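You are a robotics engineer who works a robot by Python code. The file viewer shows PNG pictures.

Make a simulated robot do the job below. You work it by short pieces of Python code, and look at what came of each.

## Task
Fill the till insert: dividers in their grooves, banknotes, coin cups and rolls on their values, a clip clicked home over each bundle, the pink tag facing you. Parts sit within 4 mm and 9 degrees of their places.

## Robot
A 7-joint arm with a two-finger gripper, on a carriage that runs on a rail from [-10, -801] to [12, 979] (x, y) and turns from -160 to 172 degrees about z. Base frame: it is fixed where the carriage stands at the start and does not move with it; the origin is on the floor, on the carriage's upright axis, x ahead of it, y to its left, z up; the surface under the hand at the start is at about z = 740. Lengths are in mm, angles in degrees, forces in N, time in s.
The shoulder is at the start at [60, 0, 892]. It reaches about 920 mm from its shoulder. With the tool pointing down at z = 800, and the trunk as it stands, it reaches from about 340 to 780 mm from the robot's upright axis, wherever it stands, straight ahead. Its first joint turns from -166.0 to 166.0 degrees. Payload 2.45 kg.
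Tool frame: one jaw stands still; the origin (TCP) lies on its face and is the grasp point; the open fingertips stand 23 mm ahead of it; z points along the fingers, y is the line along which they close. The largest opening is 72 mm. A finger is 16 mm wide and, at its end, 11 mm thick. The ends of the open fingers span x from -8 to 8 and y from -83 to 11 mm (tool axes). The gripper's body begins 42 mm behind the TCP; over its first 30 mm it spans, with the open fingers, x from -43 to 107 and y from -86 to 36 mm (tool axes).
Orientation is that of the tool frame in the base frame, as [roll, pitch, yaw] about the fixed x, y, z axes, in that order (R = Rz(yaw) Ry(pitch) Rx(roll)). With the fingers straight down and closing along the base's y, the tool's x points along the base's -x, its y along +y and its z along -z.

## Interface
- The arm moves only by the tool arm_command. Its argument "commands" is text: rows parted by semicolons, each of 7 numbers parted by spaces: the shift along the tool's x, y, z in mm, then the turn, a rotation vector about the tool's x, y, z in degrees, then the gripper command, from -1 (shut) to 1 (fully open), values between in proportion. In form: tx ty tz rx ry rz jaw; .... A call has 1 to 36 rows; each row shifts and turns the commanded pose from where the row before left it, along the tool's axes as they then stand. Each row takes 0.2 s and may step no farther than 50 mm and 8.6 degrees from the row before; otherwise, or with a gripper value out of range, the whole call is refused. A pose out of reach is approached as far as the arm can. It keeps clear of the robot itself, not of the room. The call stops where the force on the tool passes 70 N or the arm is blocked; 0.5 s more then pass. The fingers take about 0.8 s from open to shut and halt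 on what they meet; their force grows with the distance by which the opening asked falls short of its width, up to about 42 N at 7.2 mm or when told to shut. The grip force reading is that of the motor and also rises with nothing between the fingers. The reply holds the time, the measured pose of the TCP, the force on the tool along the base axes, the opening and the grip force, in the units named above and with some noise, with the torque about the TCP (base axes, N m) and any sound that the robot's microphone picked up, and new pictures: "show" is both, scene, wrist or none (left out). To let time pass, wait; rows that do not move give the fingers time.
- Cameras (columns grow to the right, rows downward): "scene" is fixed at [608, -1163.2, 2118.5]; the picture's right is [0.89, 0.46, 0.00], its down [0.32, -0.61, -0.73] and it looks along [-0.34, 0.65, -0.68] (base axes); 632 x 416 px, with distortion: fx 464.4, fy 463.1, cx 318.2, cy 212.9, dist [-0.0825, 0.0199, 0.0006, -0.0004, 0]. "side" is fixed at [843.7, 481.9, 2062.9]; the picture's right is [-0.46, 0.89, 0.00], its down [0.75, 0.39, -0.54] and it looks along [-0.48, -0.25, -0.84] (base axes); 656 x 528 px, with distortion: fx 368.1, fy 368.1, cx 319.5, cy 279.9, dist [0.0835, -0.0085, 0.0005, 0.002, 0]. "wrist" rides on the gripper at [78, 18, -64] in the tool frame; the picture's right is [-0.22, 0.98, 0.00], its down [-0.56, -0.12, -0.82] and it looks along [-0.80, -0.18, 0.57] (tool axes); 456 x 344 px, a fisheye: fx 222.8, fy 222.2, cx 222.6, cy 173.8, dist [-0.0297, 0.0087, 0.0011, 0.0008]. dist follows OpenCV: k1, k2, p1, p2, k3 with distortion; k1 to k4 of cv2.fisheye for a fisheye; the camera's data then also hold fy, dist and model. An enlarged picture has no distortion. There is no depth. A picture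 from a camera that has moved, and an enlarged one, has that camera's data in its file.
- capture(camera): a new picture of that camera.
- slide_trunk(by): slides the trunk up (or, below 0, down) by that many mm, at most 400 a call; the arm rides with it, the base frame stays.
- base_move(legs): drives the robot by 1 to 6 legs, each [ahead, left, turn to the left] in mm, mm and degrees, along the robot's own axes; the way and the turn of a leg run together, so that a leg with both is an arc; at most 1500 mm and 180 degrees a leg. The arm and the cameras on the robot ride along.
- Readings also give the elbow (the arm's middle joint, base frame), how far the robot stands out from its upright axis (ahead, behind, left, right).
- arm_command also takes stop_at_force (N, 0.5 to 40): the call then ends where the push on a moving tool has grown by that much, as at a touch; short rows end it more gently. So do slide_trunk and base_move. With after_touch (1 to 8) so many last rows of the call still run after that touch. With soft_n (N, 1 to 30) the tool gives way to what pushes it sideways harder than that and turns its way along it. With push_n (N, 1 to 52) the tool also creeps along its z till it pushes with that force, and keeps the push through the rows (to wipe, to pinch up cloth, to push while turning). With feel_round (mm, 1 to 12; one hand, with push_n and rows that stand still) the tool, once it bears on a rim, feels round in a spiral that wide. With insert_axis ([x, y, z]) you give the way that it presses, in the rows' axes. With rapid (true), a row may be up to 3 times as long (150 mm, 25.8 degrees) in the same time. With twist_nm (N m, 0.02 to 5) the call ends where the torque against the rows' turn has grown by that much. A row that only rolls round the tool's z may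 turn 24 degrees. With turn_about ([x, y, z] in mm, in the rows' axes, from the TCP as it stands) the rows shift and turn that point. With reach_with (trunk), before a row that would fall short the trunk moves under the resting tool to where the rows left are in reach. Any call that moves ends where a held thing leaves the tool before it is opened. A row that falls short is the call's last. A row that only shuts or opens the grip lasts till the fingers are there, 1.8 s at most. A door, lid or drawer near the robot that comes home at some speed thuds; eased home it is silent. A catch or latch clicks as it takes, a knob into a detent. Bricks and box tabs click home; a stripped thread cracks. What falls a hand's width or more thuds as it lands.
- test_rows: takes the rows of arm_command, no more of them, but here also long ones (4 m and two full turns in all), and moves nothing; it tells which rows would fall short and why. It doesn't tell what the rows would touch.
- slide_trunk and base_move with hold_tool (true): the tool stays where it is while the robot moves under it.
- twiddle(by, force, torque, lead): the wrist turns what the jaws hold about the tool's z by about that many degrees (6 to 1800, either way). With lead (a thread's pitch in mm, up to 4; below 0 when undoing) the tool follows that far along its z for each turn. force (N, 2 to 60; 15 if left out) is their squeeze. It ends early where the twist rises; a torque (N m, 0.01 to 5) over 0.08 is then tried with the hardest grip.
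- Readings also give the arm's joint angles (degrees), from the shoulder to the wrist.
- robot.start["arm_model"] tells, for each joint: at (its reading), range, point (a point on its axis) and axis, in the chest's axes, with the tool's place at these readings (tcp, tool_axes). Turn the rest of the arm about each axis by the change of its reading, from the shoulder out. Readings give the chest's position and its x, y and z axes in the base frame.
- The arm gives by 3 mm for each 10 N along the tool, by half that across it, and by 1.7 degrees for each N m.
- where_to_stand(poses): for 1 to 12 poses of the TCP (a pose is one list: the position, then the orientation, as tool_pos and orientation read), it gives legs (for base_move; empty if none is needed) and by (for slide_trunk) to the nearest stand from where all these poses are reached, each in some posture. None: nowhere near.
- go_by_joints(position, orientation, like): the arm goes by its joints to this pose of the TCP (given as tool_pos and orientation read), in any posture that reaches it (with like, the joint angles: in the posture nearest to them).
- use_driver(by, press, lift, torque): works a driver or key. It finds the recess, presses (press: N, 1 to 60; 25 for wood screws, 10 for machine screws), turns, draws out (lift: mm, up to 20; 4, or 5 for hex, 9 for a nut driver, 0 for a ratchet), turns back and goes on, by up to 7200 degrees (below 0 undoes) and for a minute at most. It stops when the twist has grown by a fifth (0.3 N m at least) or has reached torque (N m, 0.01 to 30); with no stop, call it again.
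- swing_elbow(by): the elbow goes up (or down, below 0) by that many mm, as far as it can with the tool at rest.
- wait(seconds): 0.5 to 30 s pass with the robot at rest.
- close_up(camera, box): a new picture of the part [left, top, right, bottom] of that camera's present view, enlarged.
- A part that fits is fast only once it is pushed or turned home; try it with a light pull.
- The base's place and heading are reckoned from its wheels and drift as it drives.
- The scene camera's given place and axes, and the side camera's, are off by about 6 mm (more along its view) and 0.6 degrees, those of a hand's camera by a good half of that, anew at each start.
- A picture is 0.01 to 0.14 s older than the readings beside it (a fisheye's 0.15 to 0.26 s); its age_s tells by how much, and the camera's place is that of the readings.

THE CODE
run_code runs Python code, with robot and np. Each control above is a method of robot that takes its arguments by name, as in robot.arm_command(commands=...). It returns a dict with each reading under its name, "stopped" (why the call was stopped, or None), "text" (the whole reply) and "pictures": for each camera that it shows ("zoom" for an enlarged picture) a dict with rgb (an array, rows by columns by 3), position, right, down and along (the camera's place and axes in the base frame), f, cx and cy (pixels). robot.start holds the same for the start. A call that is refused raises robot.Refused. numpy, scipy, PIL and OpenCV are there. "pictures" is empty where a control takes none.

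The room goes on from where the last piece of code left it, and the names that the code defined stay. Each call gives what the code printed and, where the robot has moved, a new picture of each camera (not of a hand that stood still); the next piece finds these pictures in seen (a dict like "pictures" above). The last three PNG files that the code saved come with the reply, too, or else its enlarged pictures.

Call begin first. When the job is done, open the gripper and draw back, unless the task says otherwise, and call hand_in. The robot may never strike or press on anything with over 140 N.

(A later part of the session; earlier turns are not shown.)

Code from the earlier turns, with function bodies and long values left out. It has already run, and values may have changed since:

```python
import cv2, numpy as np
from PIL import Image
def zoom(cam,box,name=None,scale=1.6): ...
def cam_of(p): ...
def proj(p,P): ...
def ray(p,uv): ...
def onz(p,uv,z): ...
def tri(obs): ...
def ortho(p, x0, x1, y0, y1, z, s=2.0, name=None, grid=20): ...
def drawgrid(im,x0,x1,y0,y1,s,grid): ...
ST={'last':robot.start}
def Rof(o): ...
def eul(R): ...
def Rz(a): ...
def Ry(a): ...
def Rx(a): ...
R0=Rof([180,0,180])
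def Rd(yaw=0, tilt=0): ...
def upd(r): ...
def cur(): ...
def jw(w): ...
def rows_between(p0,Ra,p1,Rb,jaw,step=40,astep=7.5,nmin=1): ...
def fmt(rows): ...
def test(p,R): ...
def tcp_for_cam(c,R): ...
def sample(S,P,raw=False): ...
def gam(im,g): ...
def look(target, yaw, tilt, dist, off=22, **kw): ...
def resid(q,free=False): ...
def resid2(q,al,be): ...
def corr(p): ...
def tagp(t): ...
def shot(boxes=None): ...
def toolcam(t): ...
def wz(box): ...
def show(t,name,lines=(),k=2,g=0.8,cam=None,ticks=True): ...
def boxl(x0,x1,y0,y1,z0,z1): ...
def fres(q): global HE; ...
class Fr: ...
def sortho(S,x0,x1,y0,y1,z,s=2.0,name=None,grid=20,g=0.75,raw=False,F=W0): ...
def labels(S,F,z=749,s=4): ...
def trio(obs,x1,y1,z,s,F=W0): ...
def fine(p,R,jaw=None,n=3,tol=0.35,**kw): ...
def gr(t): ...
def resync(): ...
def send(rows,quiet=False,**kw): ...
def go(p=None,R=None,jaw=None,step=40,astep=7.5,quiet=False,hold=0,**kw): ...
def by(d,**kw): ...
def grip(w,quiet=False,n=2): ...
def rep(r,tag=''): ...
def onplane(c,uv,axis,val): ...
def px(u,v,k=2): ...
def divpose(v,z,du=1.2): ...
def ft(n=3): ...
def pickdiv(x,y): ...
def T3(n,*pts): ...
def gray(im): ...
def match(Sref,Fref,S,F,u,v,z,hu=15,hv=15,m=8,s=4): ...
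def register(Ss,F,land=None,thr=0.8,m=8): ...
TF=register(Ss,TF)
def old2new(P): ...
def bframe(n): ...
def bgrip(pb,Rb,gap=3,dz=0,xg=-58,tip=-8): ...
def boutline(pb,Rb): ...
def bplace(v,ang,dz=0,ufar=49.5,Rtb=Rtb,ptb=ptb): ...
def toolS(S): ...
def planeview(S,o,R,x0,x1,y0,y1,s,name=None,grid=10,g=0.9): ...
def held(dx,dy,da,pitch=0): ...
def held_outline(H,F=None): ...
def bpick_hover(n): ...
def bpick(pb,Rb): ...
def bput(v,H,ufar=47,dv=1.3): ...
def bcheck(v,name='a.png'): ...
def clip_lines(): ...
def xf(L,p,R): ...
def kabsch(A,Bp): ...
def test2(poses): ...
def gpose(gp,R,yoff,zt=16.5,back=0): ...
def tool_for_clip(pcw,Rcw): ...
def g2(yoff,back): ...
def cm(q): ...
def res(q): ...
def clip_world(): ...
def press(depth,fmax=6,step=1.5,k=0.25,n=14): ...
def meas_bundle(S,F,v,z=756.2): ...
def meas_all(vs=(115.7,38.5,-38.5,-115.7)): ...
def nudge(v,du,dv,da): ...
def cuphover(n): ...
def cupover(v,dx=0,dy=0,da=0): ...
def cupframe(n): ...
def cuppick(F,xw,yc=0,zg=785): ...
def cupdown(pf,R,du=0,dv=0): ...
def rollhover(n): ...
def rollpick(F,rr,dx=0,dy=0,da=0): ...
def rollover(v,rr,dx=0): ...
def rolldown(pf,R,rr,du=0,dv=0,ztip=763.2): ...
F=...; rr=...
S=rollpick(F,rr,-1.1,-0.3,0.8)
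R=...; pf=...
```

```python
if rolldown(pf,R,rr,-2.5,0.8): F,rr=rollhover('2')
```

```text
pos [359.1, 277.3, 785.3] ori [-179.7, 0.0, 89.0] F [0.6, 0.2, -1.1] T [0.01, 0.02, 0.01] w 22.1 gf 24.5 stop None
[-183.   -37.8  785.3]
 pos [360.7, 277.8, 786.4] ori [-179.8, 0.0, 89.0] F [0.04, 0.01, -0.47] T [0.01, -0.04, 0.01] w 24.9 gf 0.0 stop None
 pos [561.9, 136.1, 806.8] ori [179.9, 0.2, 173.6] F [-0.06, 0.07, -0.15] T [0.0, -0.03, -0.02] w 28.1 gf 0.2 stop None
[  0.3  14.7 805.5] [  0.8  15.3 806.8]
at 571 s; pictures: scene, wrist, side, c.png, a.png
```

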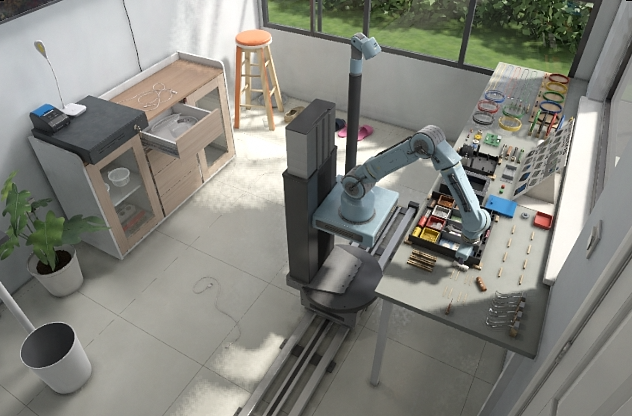

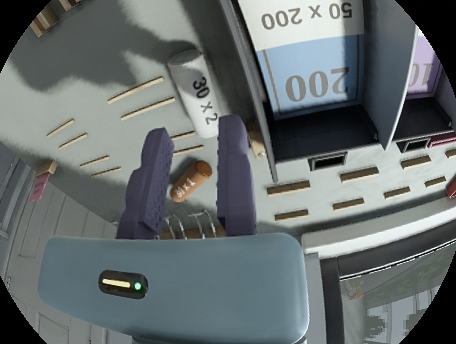

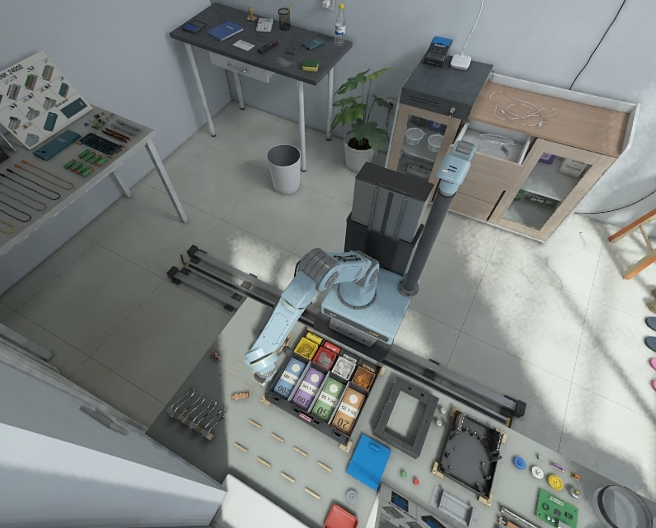

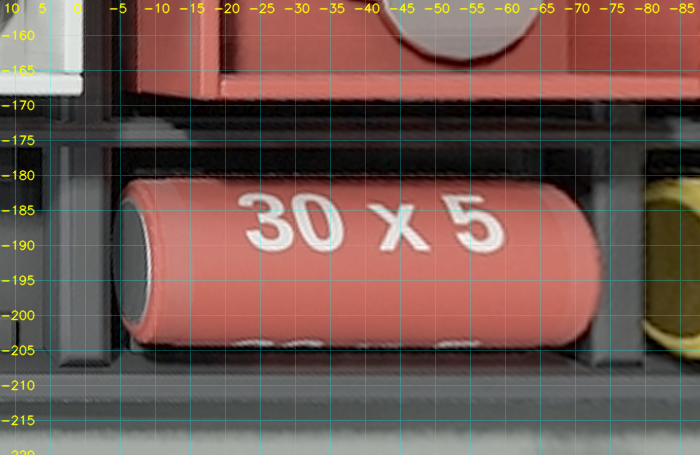

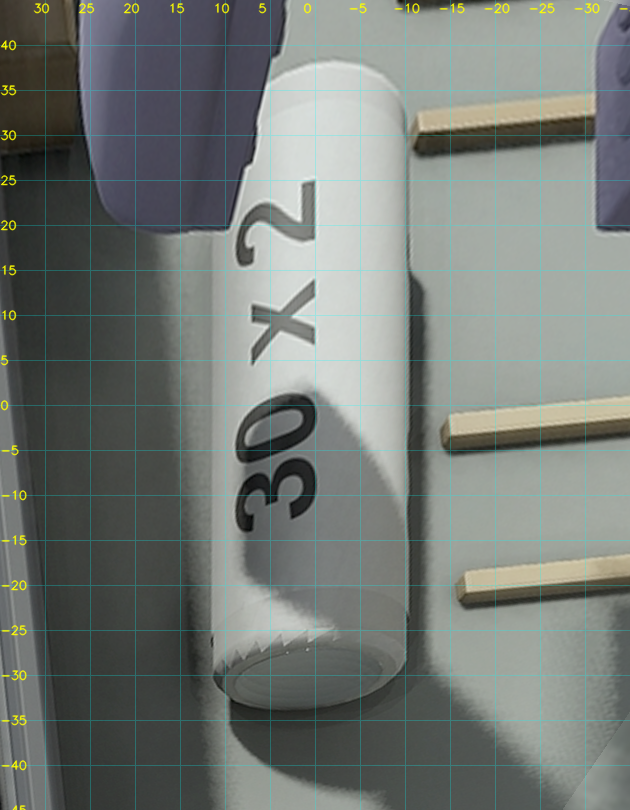

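```python
S=rollpick(F,rr,0.3,0.3,0)
if S: pf,R=rollover(38.5,rr)
```

```text
pos [561.3, 132.9, 770.6] ori [-179.9, 0.0, 173.3] F [0.05, -0.33, 0.04] T [-0.01, -0.02, 0.0] w 20.2 gf 24.1 stop None
 pos [561.9, 131.9, 787.2] ori [-179.9, 0.0, 173.3] F [0.4, 0.4, -1.2] T [0.01, 0.02, -0.01] w 20.2 gf 24.2 stop None
 pos [362.9, 354.2, 816.0] ori [179.9, 0.2, 89.2] F [-0.01, 0.53, -1.62] T [0.0, -0.02, -0.01] w 20.2 gf 24.2 stop None
[-180.2   38.7  815.3] [-180.2   39.2  816. ]
at 584 s; pictures: scene, wrist, side, a.png, b.png
```

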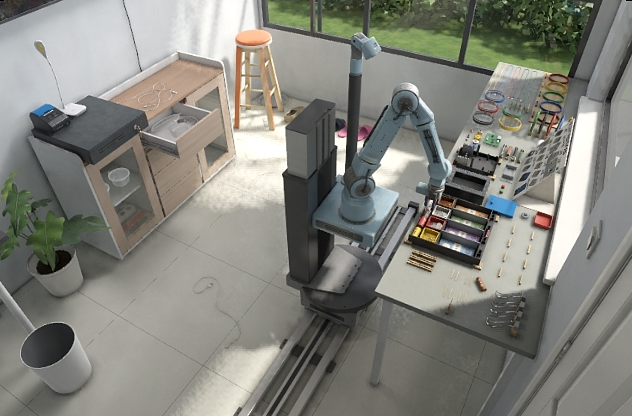

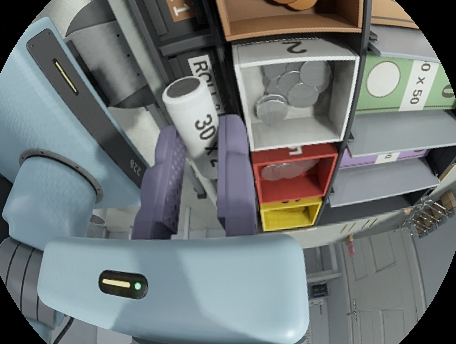

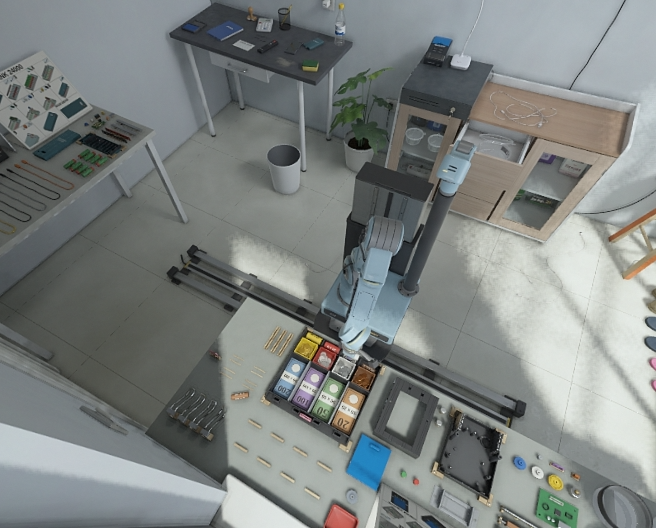

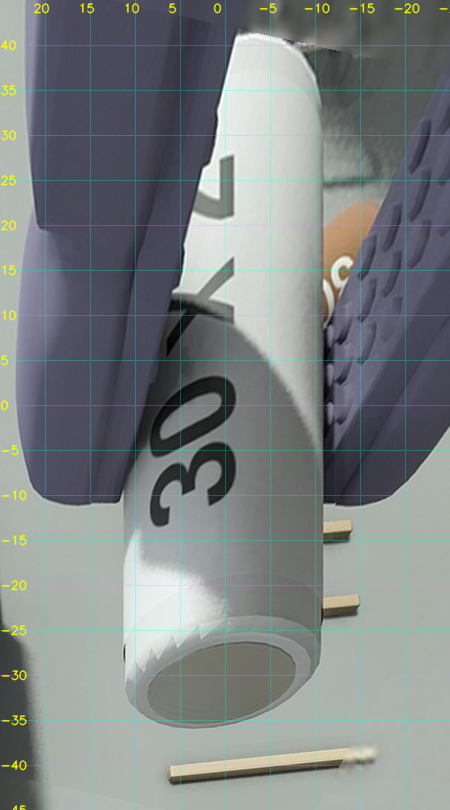

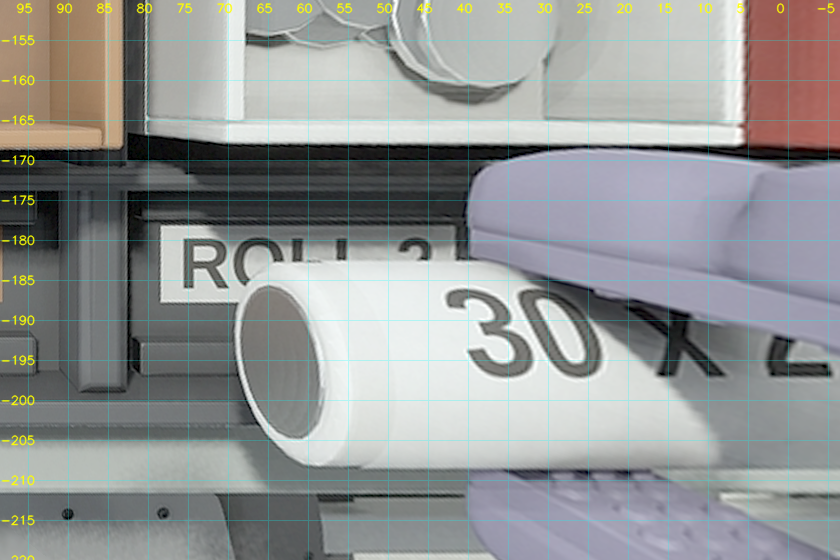

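```python
if rolldown(pf,R,rr,-2.0,0.2): F,rr=rollhover('1')
```

```text
pos [361.6, 352.6, 786.2] ori [-179.9, -0.2, 89.3] F [0.7, -0.1, -1.9] T [-0.01, -0.01, -0.01] w 20.2 gf 23.9 stop None
[-181.5   37.6  786.2]
 pos [361.6, 352.7, 785.8] ori [-180.0, -0.2, 89.3] F [-0.15, 0.05, -0.33] T [-0.02, -0.01, 0.02] w 22.6 gf 0.0 stop None
 pos [663.3, 77.7, 803.8] ori [-179.8, -0.1, 126.0] F [0.02, -0.17, -0.18] T [0.01, 0.0, -0.02] w 27.2 gf 0.1 stop None
[ -0.1  13.4 804.6] [ -0.2  12.9 803.8]
at 596 s; pictures: scene, wrist, side, c.png, a.png
```

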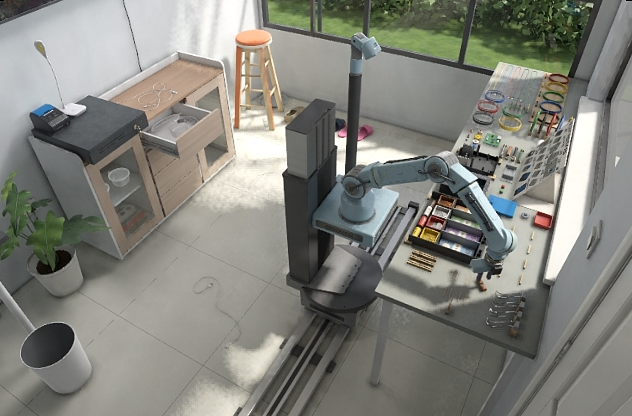

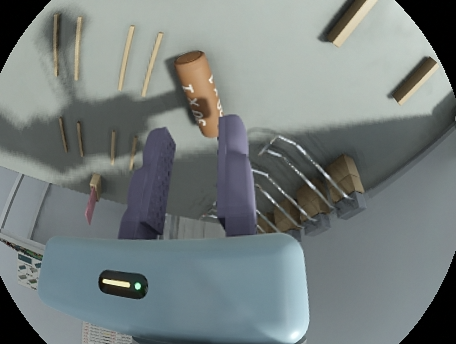

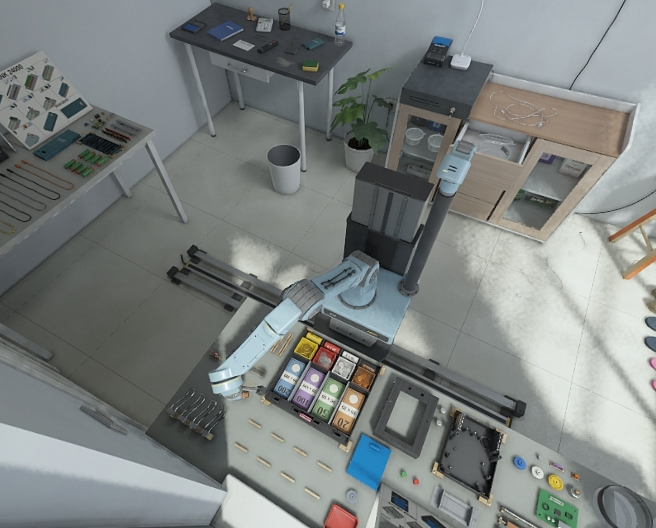

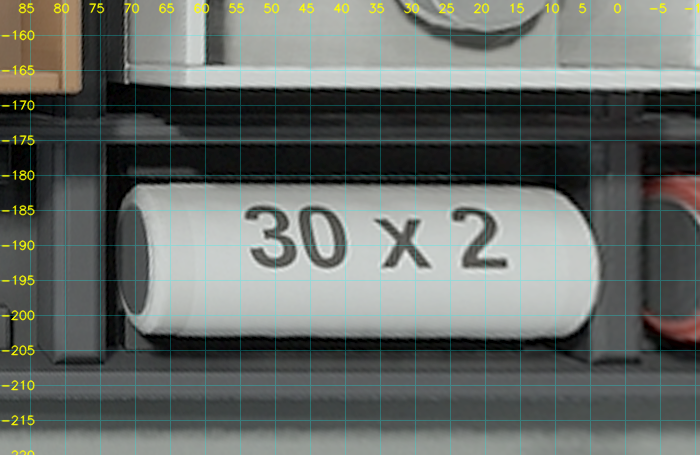

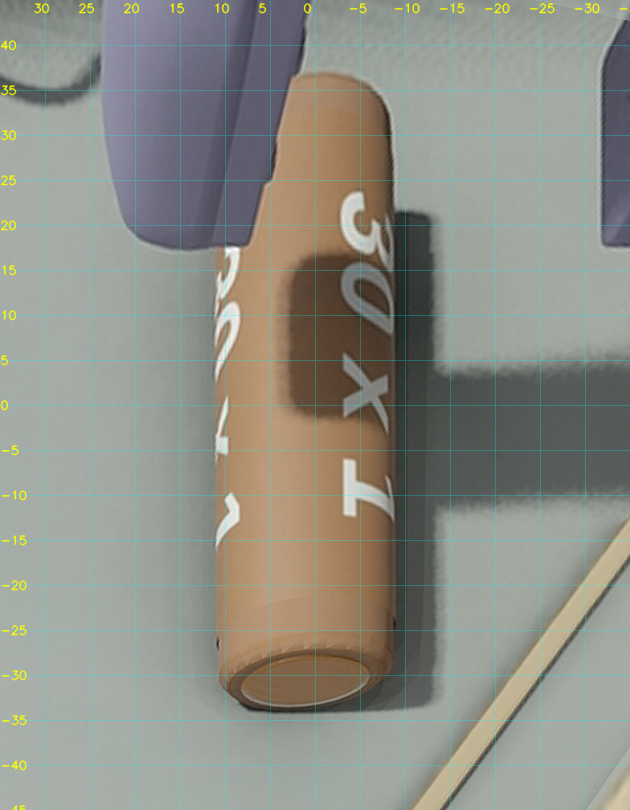

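```python
S=rollpick(F,rr,-0.2,1.0,0.4)
if S: pf,R=rollover(115.5,rr)
```

```text
pos [662.5, 75.3, 769.1] ori [179.8, 0.0, 126.2] F [-0.25, -0.28, 0.11] T [-0.01, 0.02, 0.0] w 17.9 gf 23.6 stop None
 pos [661.3, 76.9, 784.1] ori [179.8, 0.0, 126.2] F [-0.4, 0.0, -2.3] T [-0.04, -0.01, 0.03] w 17.9 gf 24.4 stop None
 pos [362.8, 429.2, 814.3] ori [-180.0, 0.1, 89.4] F [0.17, -0.15, -1.04] T [0.02, -0.01, 0.0] w 17.9 gf 23.0 stop None
[-180.5  115.1  814.8] [-181.2  114.2  814.3]
at 610 s; pictures: scene, wrist, side, a.png, b.png
```

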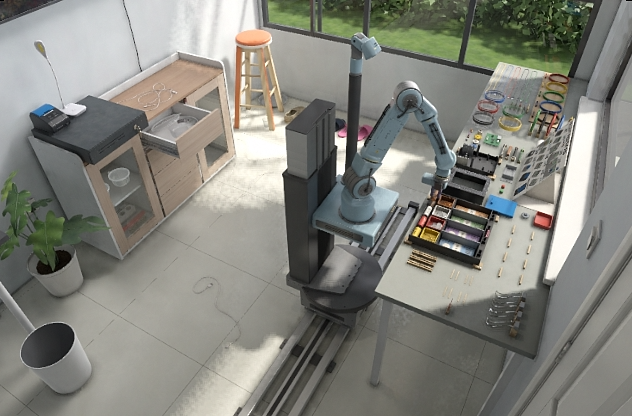

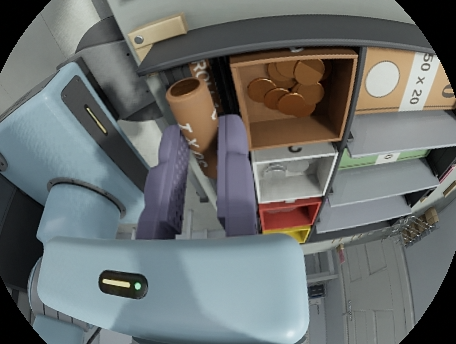

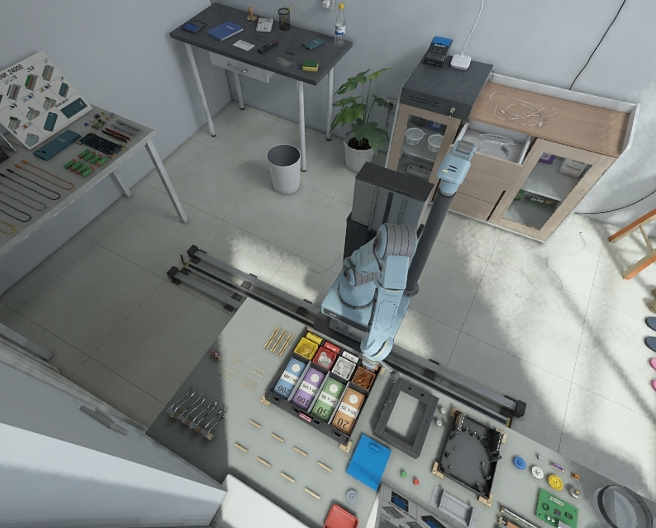

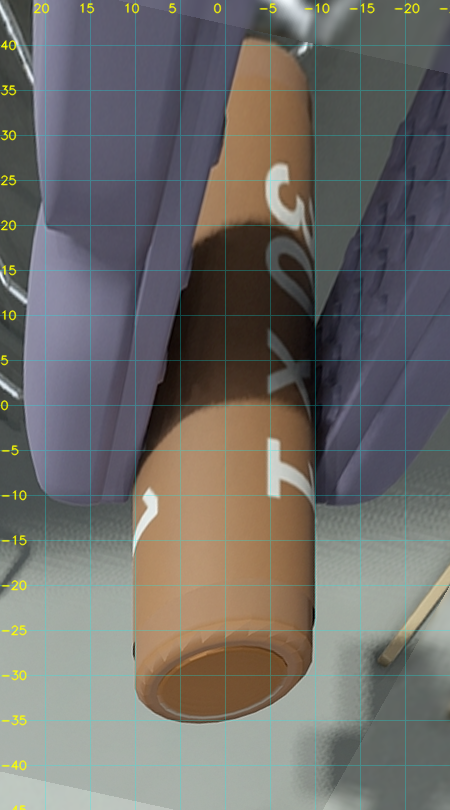

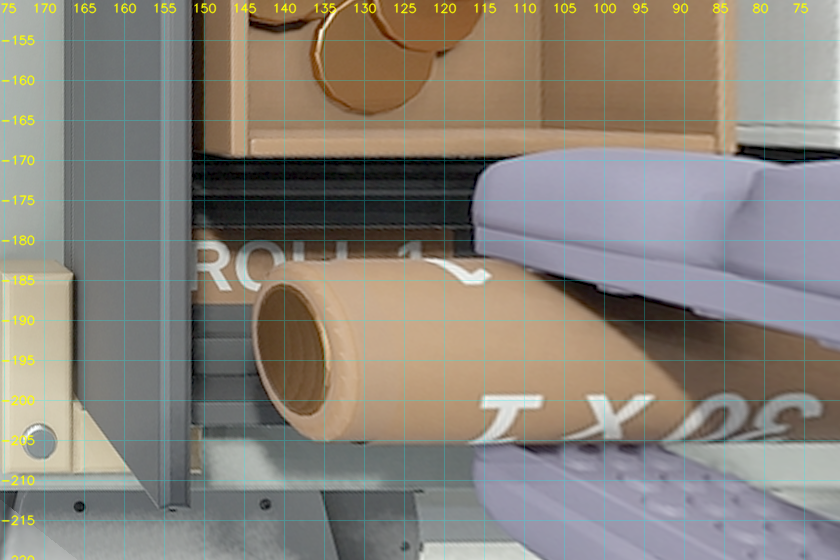

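```python
if rolldown(pf,R,rr,-2.8,0.3):
    go([430,330,920],Rd(-30,-20),jaw=1,quiet=True)
    M=[]
    for vc in (77,-77):
        p,R=look(TF.w([-165,vc-15,760]),0,-36,230,22); go(p,R,hold=2,quiet=True); M.append(shot([[100,0,240,140],[220,0,360,140],[150,50,310,210]])); print(TF.l(corr(M[-1]['base'])['position']))
    sortho(M[0],-225,-90,-10,165,760,6,'a.png',10,F=TF,g=0.7); sortho(M[1],-225,-90,-165,10,760,6,'b.png',10,F=TF,g=0.7)
```

```text
pos [359.8, 431.4, 786.6] ori [-180.0, 0.1, 89.4] F [0.7, -0.3, -1.9] T [0.0, -0.01, 0.01] w 17.9 gf 24.1 stop None
[-184.2  116.3  786.6]
 pos [360.0, 431.4, 786.2] ori [-180.0, 0.1, 89.4] F [0.28, -0.13, -0.4] T [-0.02, -0.02, 0.03] w 19.7 gf 0.1 stop None
[-151.49903688   90.22163575  988.81100984]
[-151.25963669  -63.43690054  988.78775413]
at 624 s; pictures: scene, wrist, side, c.png, a.png, b.png
```

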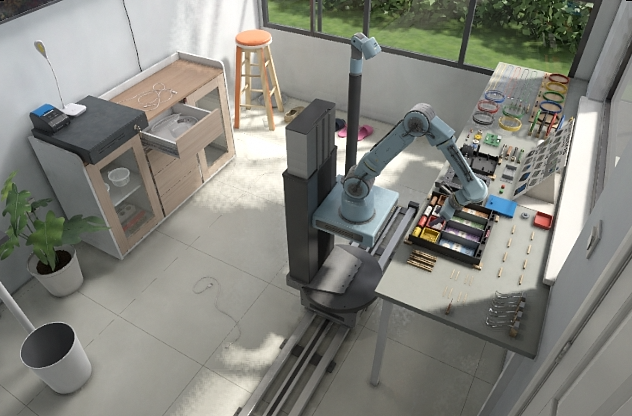

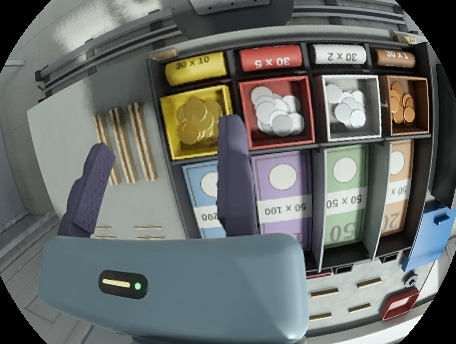

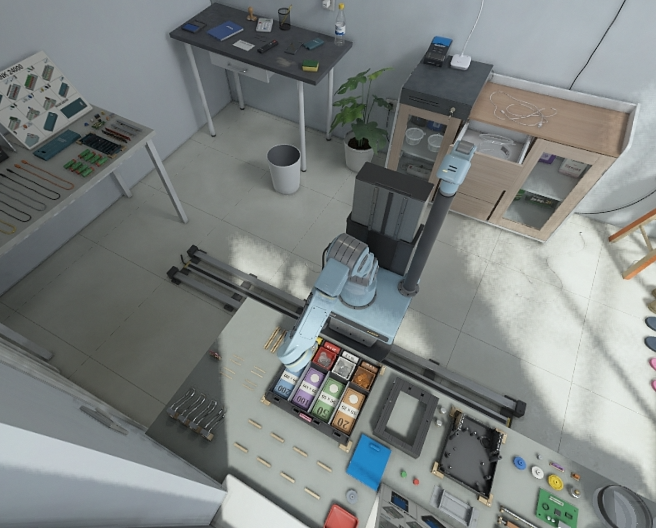

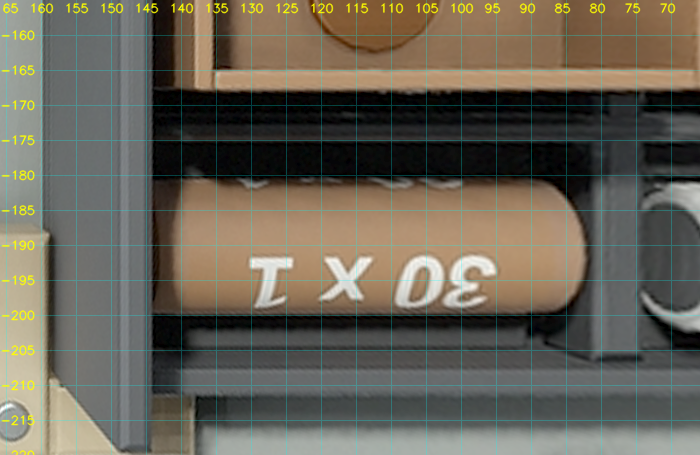

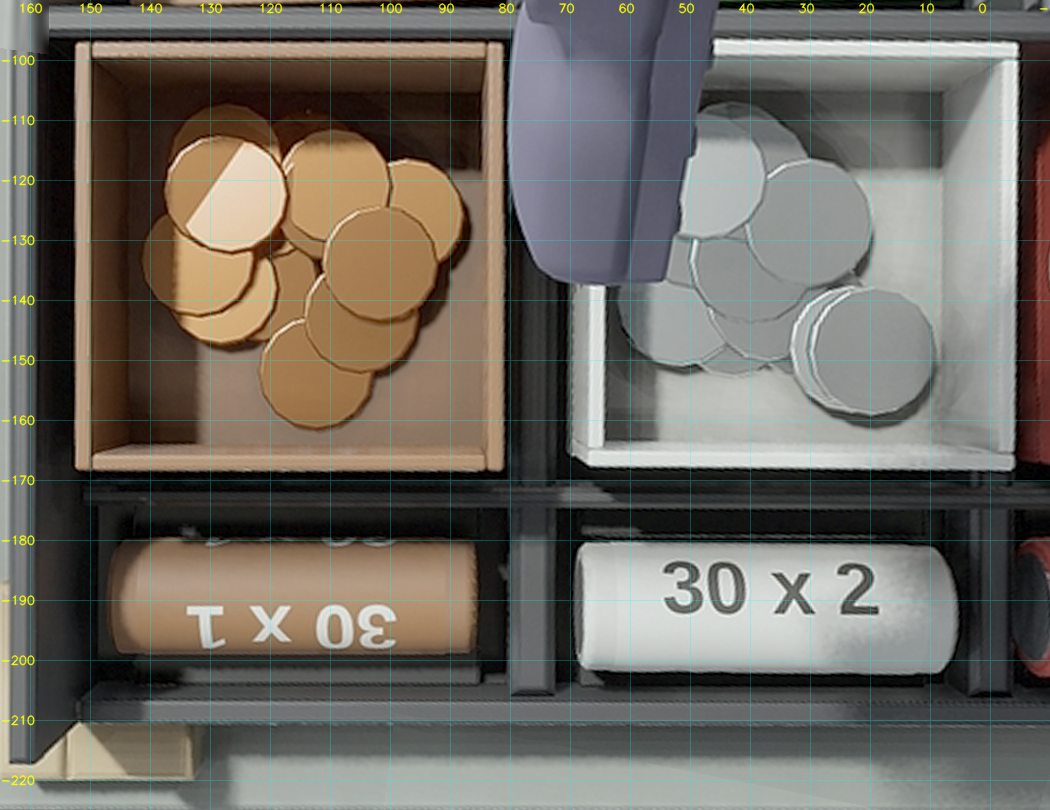

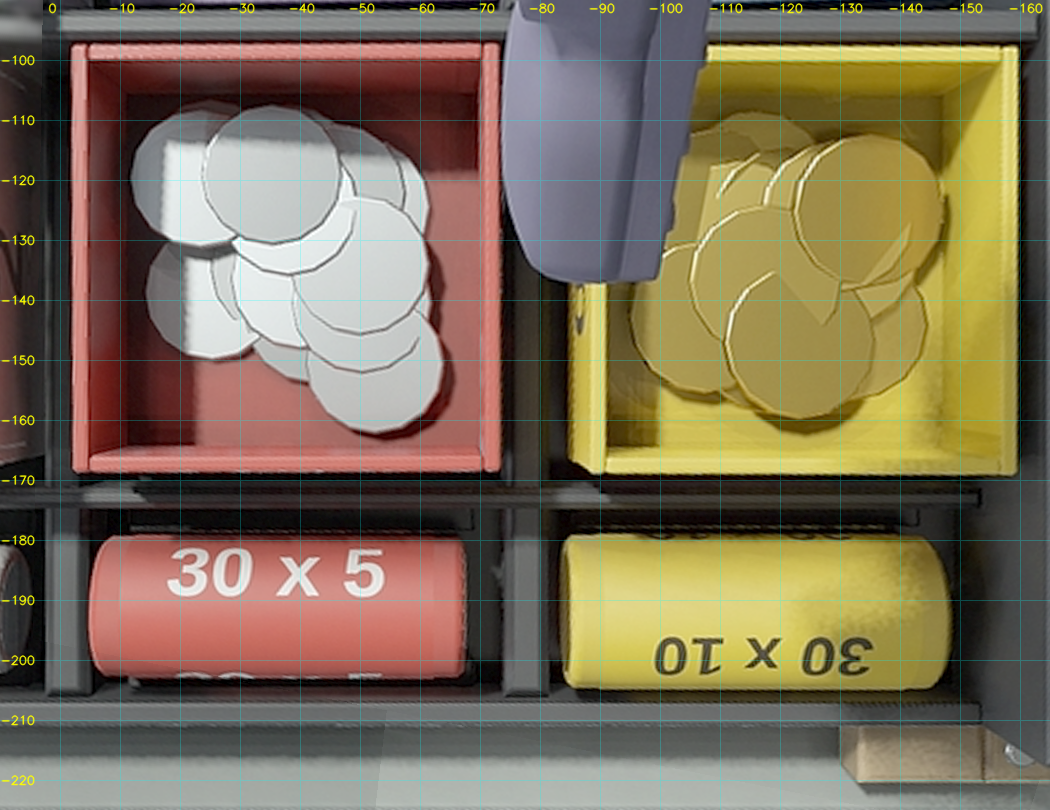

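```python
go([500,300,950],Rd(0,-5),quiet=True)
r=upd(robot.base_move(legs=[[-3,-235,0]])); print(r['robot x, y, heading'],r['stopped']); resync()
N=[]
for yaw,tilt,dist,tg in [(0,-12,215,TF.w([72,-20,784])),(-50,-5,230,TF.w([62,0,784])),(45,-8,230,TF.w([62,0,784]))]:
    p,R=look(tg,yaw,tilt,dist,27); print(p.round()); r=go(p,R,jaw=1,hold=3,quiet=True); N.append(shot()); print(TF.l(corr(N[-1]['base'])['position']))
Image.fromarray(np.vstack([sortho(S,50,90,-140,140,784,5,None,5,F=TF,g=0.6) for S in N])).save('a.png')
```

```text
[-0.0, 9.4, -0.1] None
[620. 297. 911.]
[ 12.64860327   0.42719554 988.08121942]
[600. 328. 925.]
[ 23.28862442  81.92985253 995.78920516]
[594. 311. 925.]
[ -9.61242924 -37.56552498 998.87975952]
at 634 s; pictures: scene, wrist, side, a.png
```

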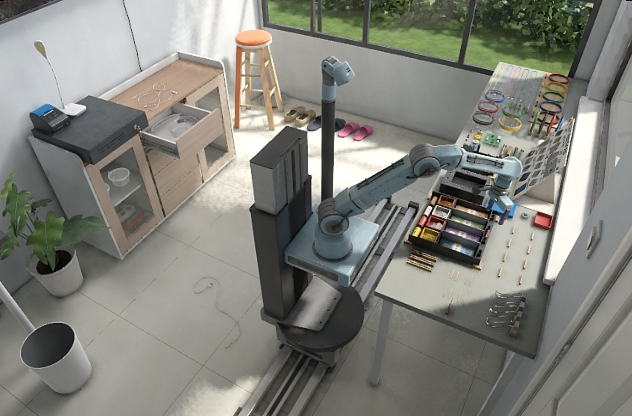

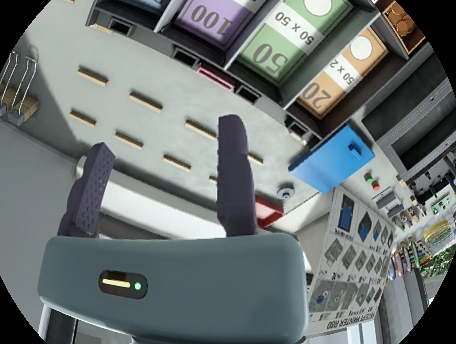

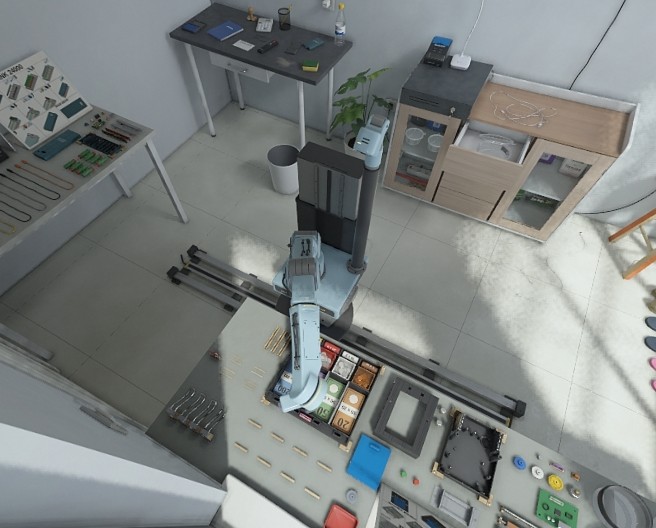

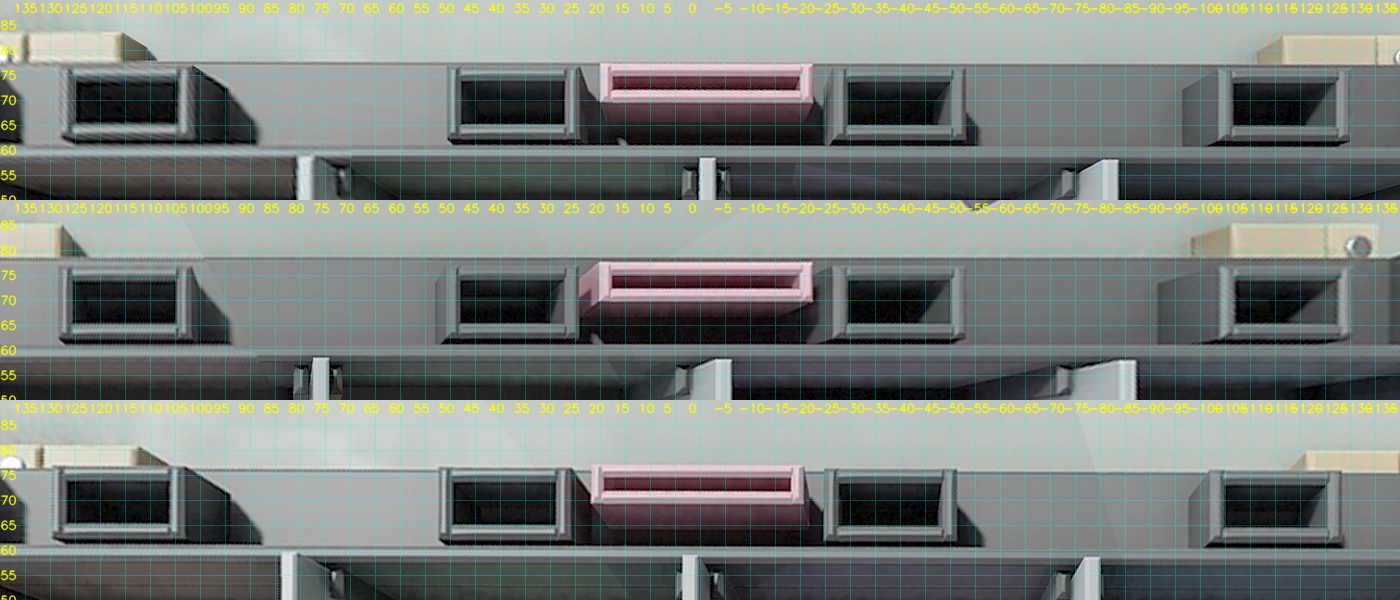

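```python
o=TF.w([-1,-0.6,0]); TF=Fr(o[0],o[1],TF.a-0.05); print(TF.o,TF.a)
WIRE=[(-6.5,7.1),(-18.5,6.5),(-67.5,-31.5),(-84,-32),(-93.3,-23.3)]
def clip_lines():
    w=[(x,9,z) for x,z in WIRE]+[(x,-9,z) for x,z in WIRE[::-1]]
    return [w]+boxl(-6.5,6.5,-13,13,0,15)+boxl(-4,4,-9.8,9.8,-16,0)
CL={'A':(803.9,49.6),'B':(803.4,3.9),'C':(802.8,-42),'D':(802.2,-87.7)}
CT=12
def cgrip(pc,Rc,gap,up=0):
    R=Rc@Rd(0,CT); tip=pc+Rc@np.array([1.5,13+gap,4.0]); return tip-R@np.array([0,0,23.])+[0,0,up],R
def cliphover(n):
    pc=np.array([*CL[n],781.7]); Rc=Rz(-0.8)
    p,R=cgrip(pc,Rc,2.7,85); go(p-[30,0,0],R,jaw=jw(31.5),quiet=True)
    p,R=cgrip(pc,Rc,2.7,45); go(p,R,step=15,quiet=True)
    p,R=cgrip(pc,Rc,2.7,19); r=go(p,R,step=8,hold=2)
    t=wz([155,65,255,165]); show(t,'a.png',xf([clip_lines()[0]]+boxl(-6.5,6.5,-13,13,0,15),pc,Rc),g=0.6)
    S={'base':t,'tiles':[]}
    print((ST['p']-p).round(1),(cur()[0]-p).round(1),r['joint angles'])
    return pc,Rc
go([660,150,930],Rd(0,5),quiet=True)
pc,Rc=cliphover('A')
```

```text
[541.58954874 312.2469352    0.        ] -0.7485170369136929
 pos [800.8, 66.1, 827.5] ori [-179.9, 12.1, 179.3] F [0.04, -0.26, -0.51] T [0.0, 0.02, -0.02] w 31.9 gf 0.1 stop None
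[-0.   0.2  0.1] [-0.   0.8  0.3] [-6.3, 63.8, -5.4, 39.1, -17.7, 77.1, -18.0]
at 641 s; pictures: scene, wrist, side, a.png
```

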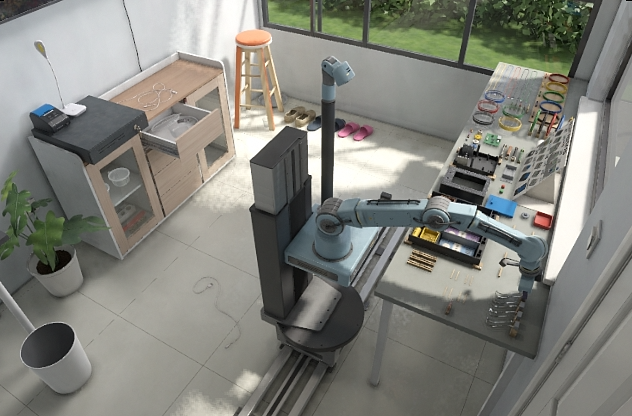

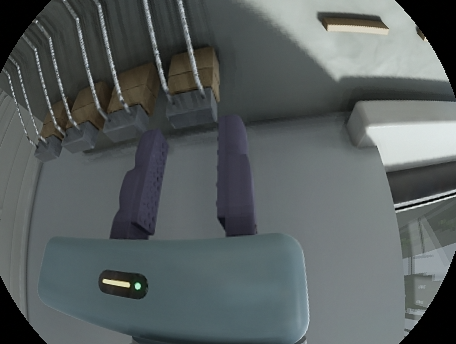

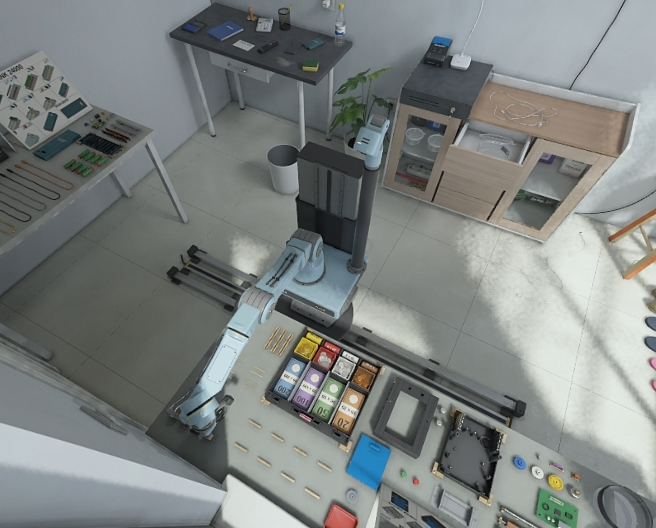

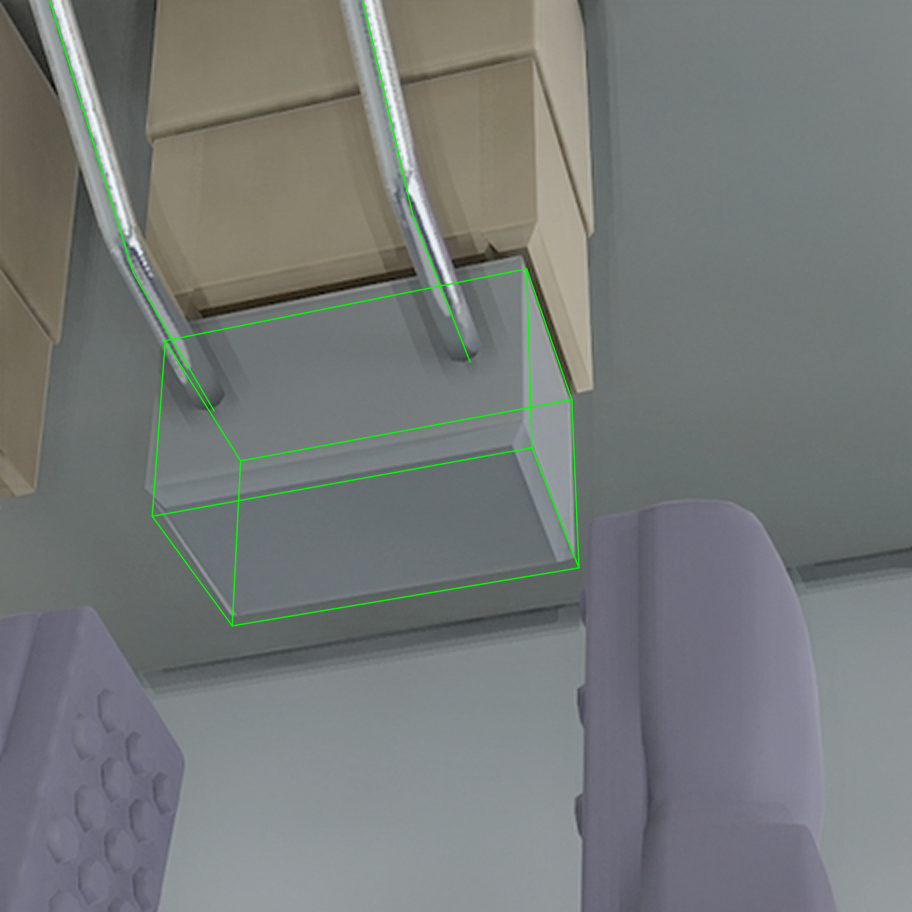

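```python
def clippick(pc,Rc):
    p,R=cgrip(pc,Rc,2.5); r=go(p,R,step=3,stop_at_force=4,quiet=True)
    if r['stopped']: return None
    p,R=cgrip(pc,Rc,-0.3); go(p,R,step=1.5,hold=1,quiet=True)
    r=grip(17,n=3)
    r=by([0,0,24],step=2.5,stop_at_force=10,hold=1)
    if r['stopped']: return None
    by([-10,0,45],step=12,hold=2,quiet=True)
    p,R=cgrip(pc,Rc,-0.4); pct=R.T@(pc-p); Rct=R.T@Rc
    t2=wz([165,85,245,165]); t=wz([120,0,280,160])
    show(t2,'a.png',xf(clip_lines(),pct,Rct),g=0.7,cam=toolcam(t2)); show(t,'b.png',xf(clip_lines(),pct,Rct),g=0.7,cam=toolcam(t))
    return pct,Rct,t,t2
pct,Rct,t,t2=clippick(pc+[-0.3,-0.2,-0.3],Rc)
```

```text
pos [800.9, 61.9, 809.0] ori [-179.9, 12.1, 179.3] F [-0.06, 0.07, 0.11] T [0.0, 0.03, 0.0] w 24.7 gf 41.6 stop None
 pos [801.6, 62.3, 832.2] ori [-179.9, 12.1, 179.3] F [0.9, 0.4, -0.2] T [0.0, -0.01, 0.01] w 24.7 gf 41.3 stop None
at 648 s; pictures: scene, wrist, side, a.png, b.png
```

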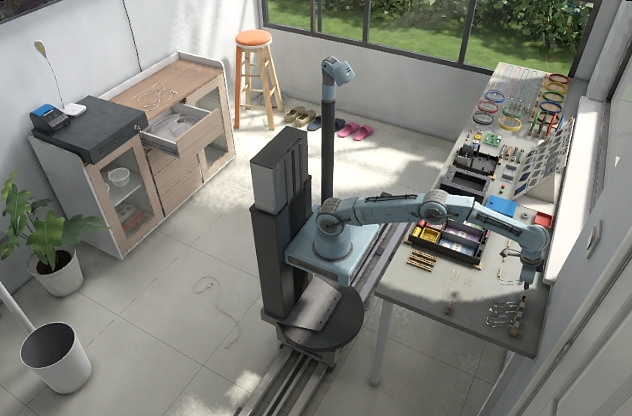

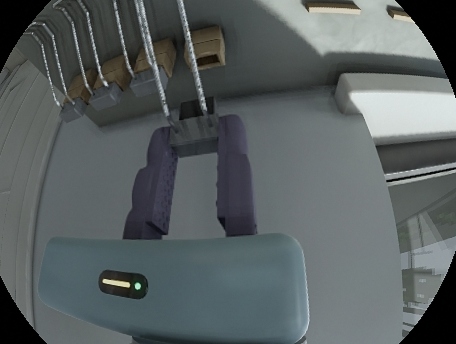

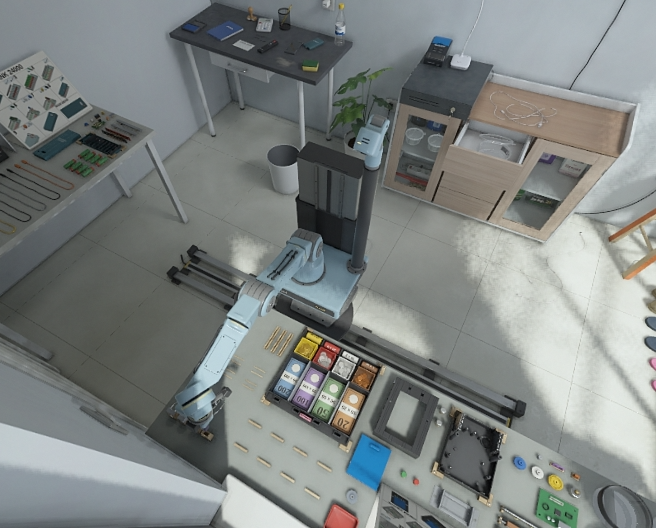

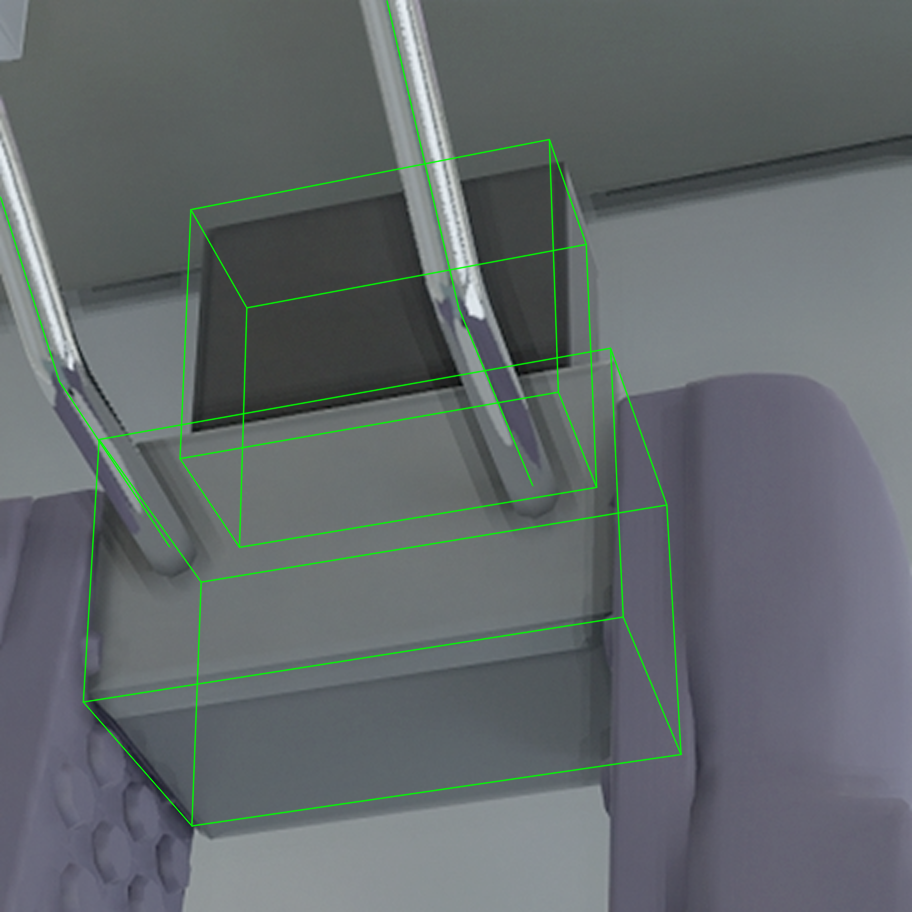

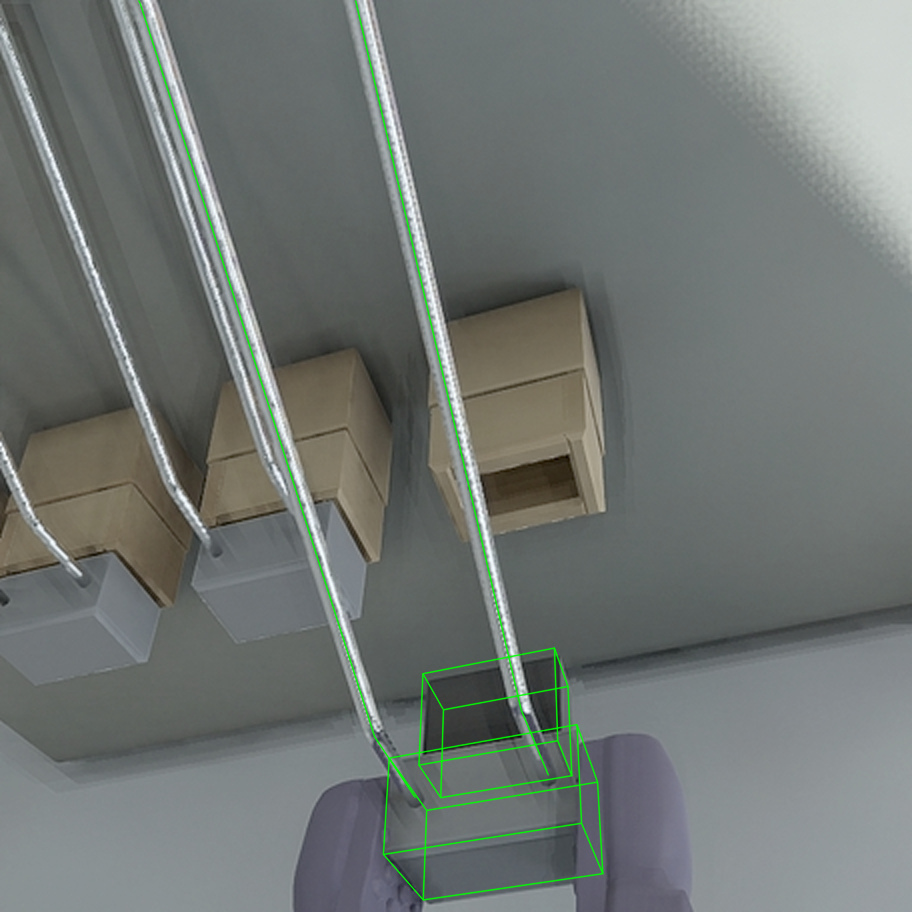

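```python
pct=pct+Rct@np.array([0.7,0.2,0])
def sock(v): return TF.w([70.2,v,784]),Rz(TF.a)
SOCK=boxl(-4.4,4.4,-10.2,10.2,0,0)[:1]+boxl(-7.5,7.5,-13.2,13.2,0,0)[:1]
def clipover(v):
    ps,Rs=sock(v); p,R=tool_for_clip(ps,Rs)
    go(p+[0,0,75],R,step=30,quiet=True); go(p+[0,0,32],R,step=10,quiet=True)
    r=go(p+[0,0,19.5],R,step=4,hold=2,stop_at_force=4); print(TF.l(clip_world()[0]).round(1))
    t=wz([165,70,245,150]); show(t,'a.png',xf(SOCK,ps,Rs),g=0.5)
    uv=proj(robot.start['pictures']['side'],ps); z=zoom('side',[int(uv[0])-14,int(uv[1])-12,int(uv[0])+14,int(uv[1])+12]); show(z,'b.png',g=0.55,k=1.2)
    return ps,Rs
ps,Rs=clipover(115.5)
```

```text
pos [610.3, 439.9, 829.6] ori [179.9, 11.9, 179.2] F [-0.19, 0.0, -0.8] T [0.02, 0.02, 0.02] w 24.7 gf 41.4 stop None
[ 71.  116.2 803.1]
at 654 s; pictures: scene, wrist, side, a.png, b.png
```

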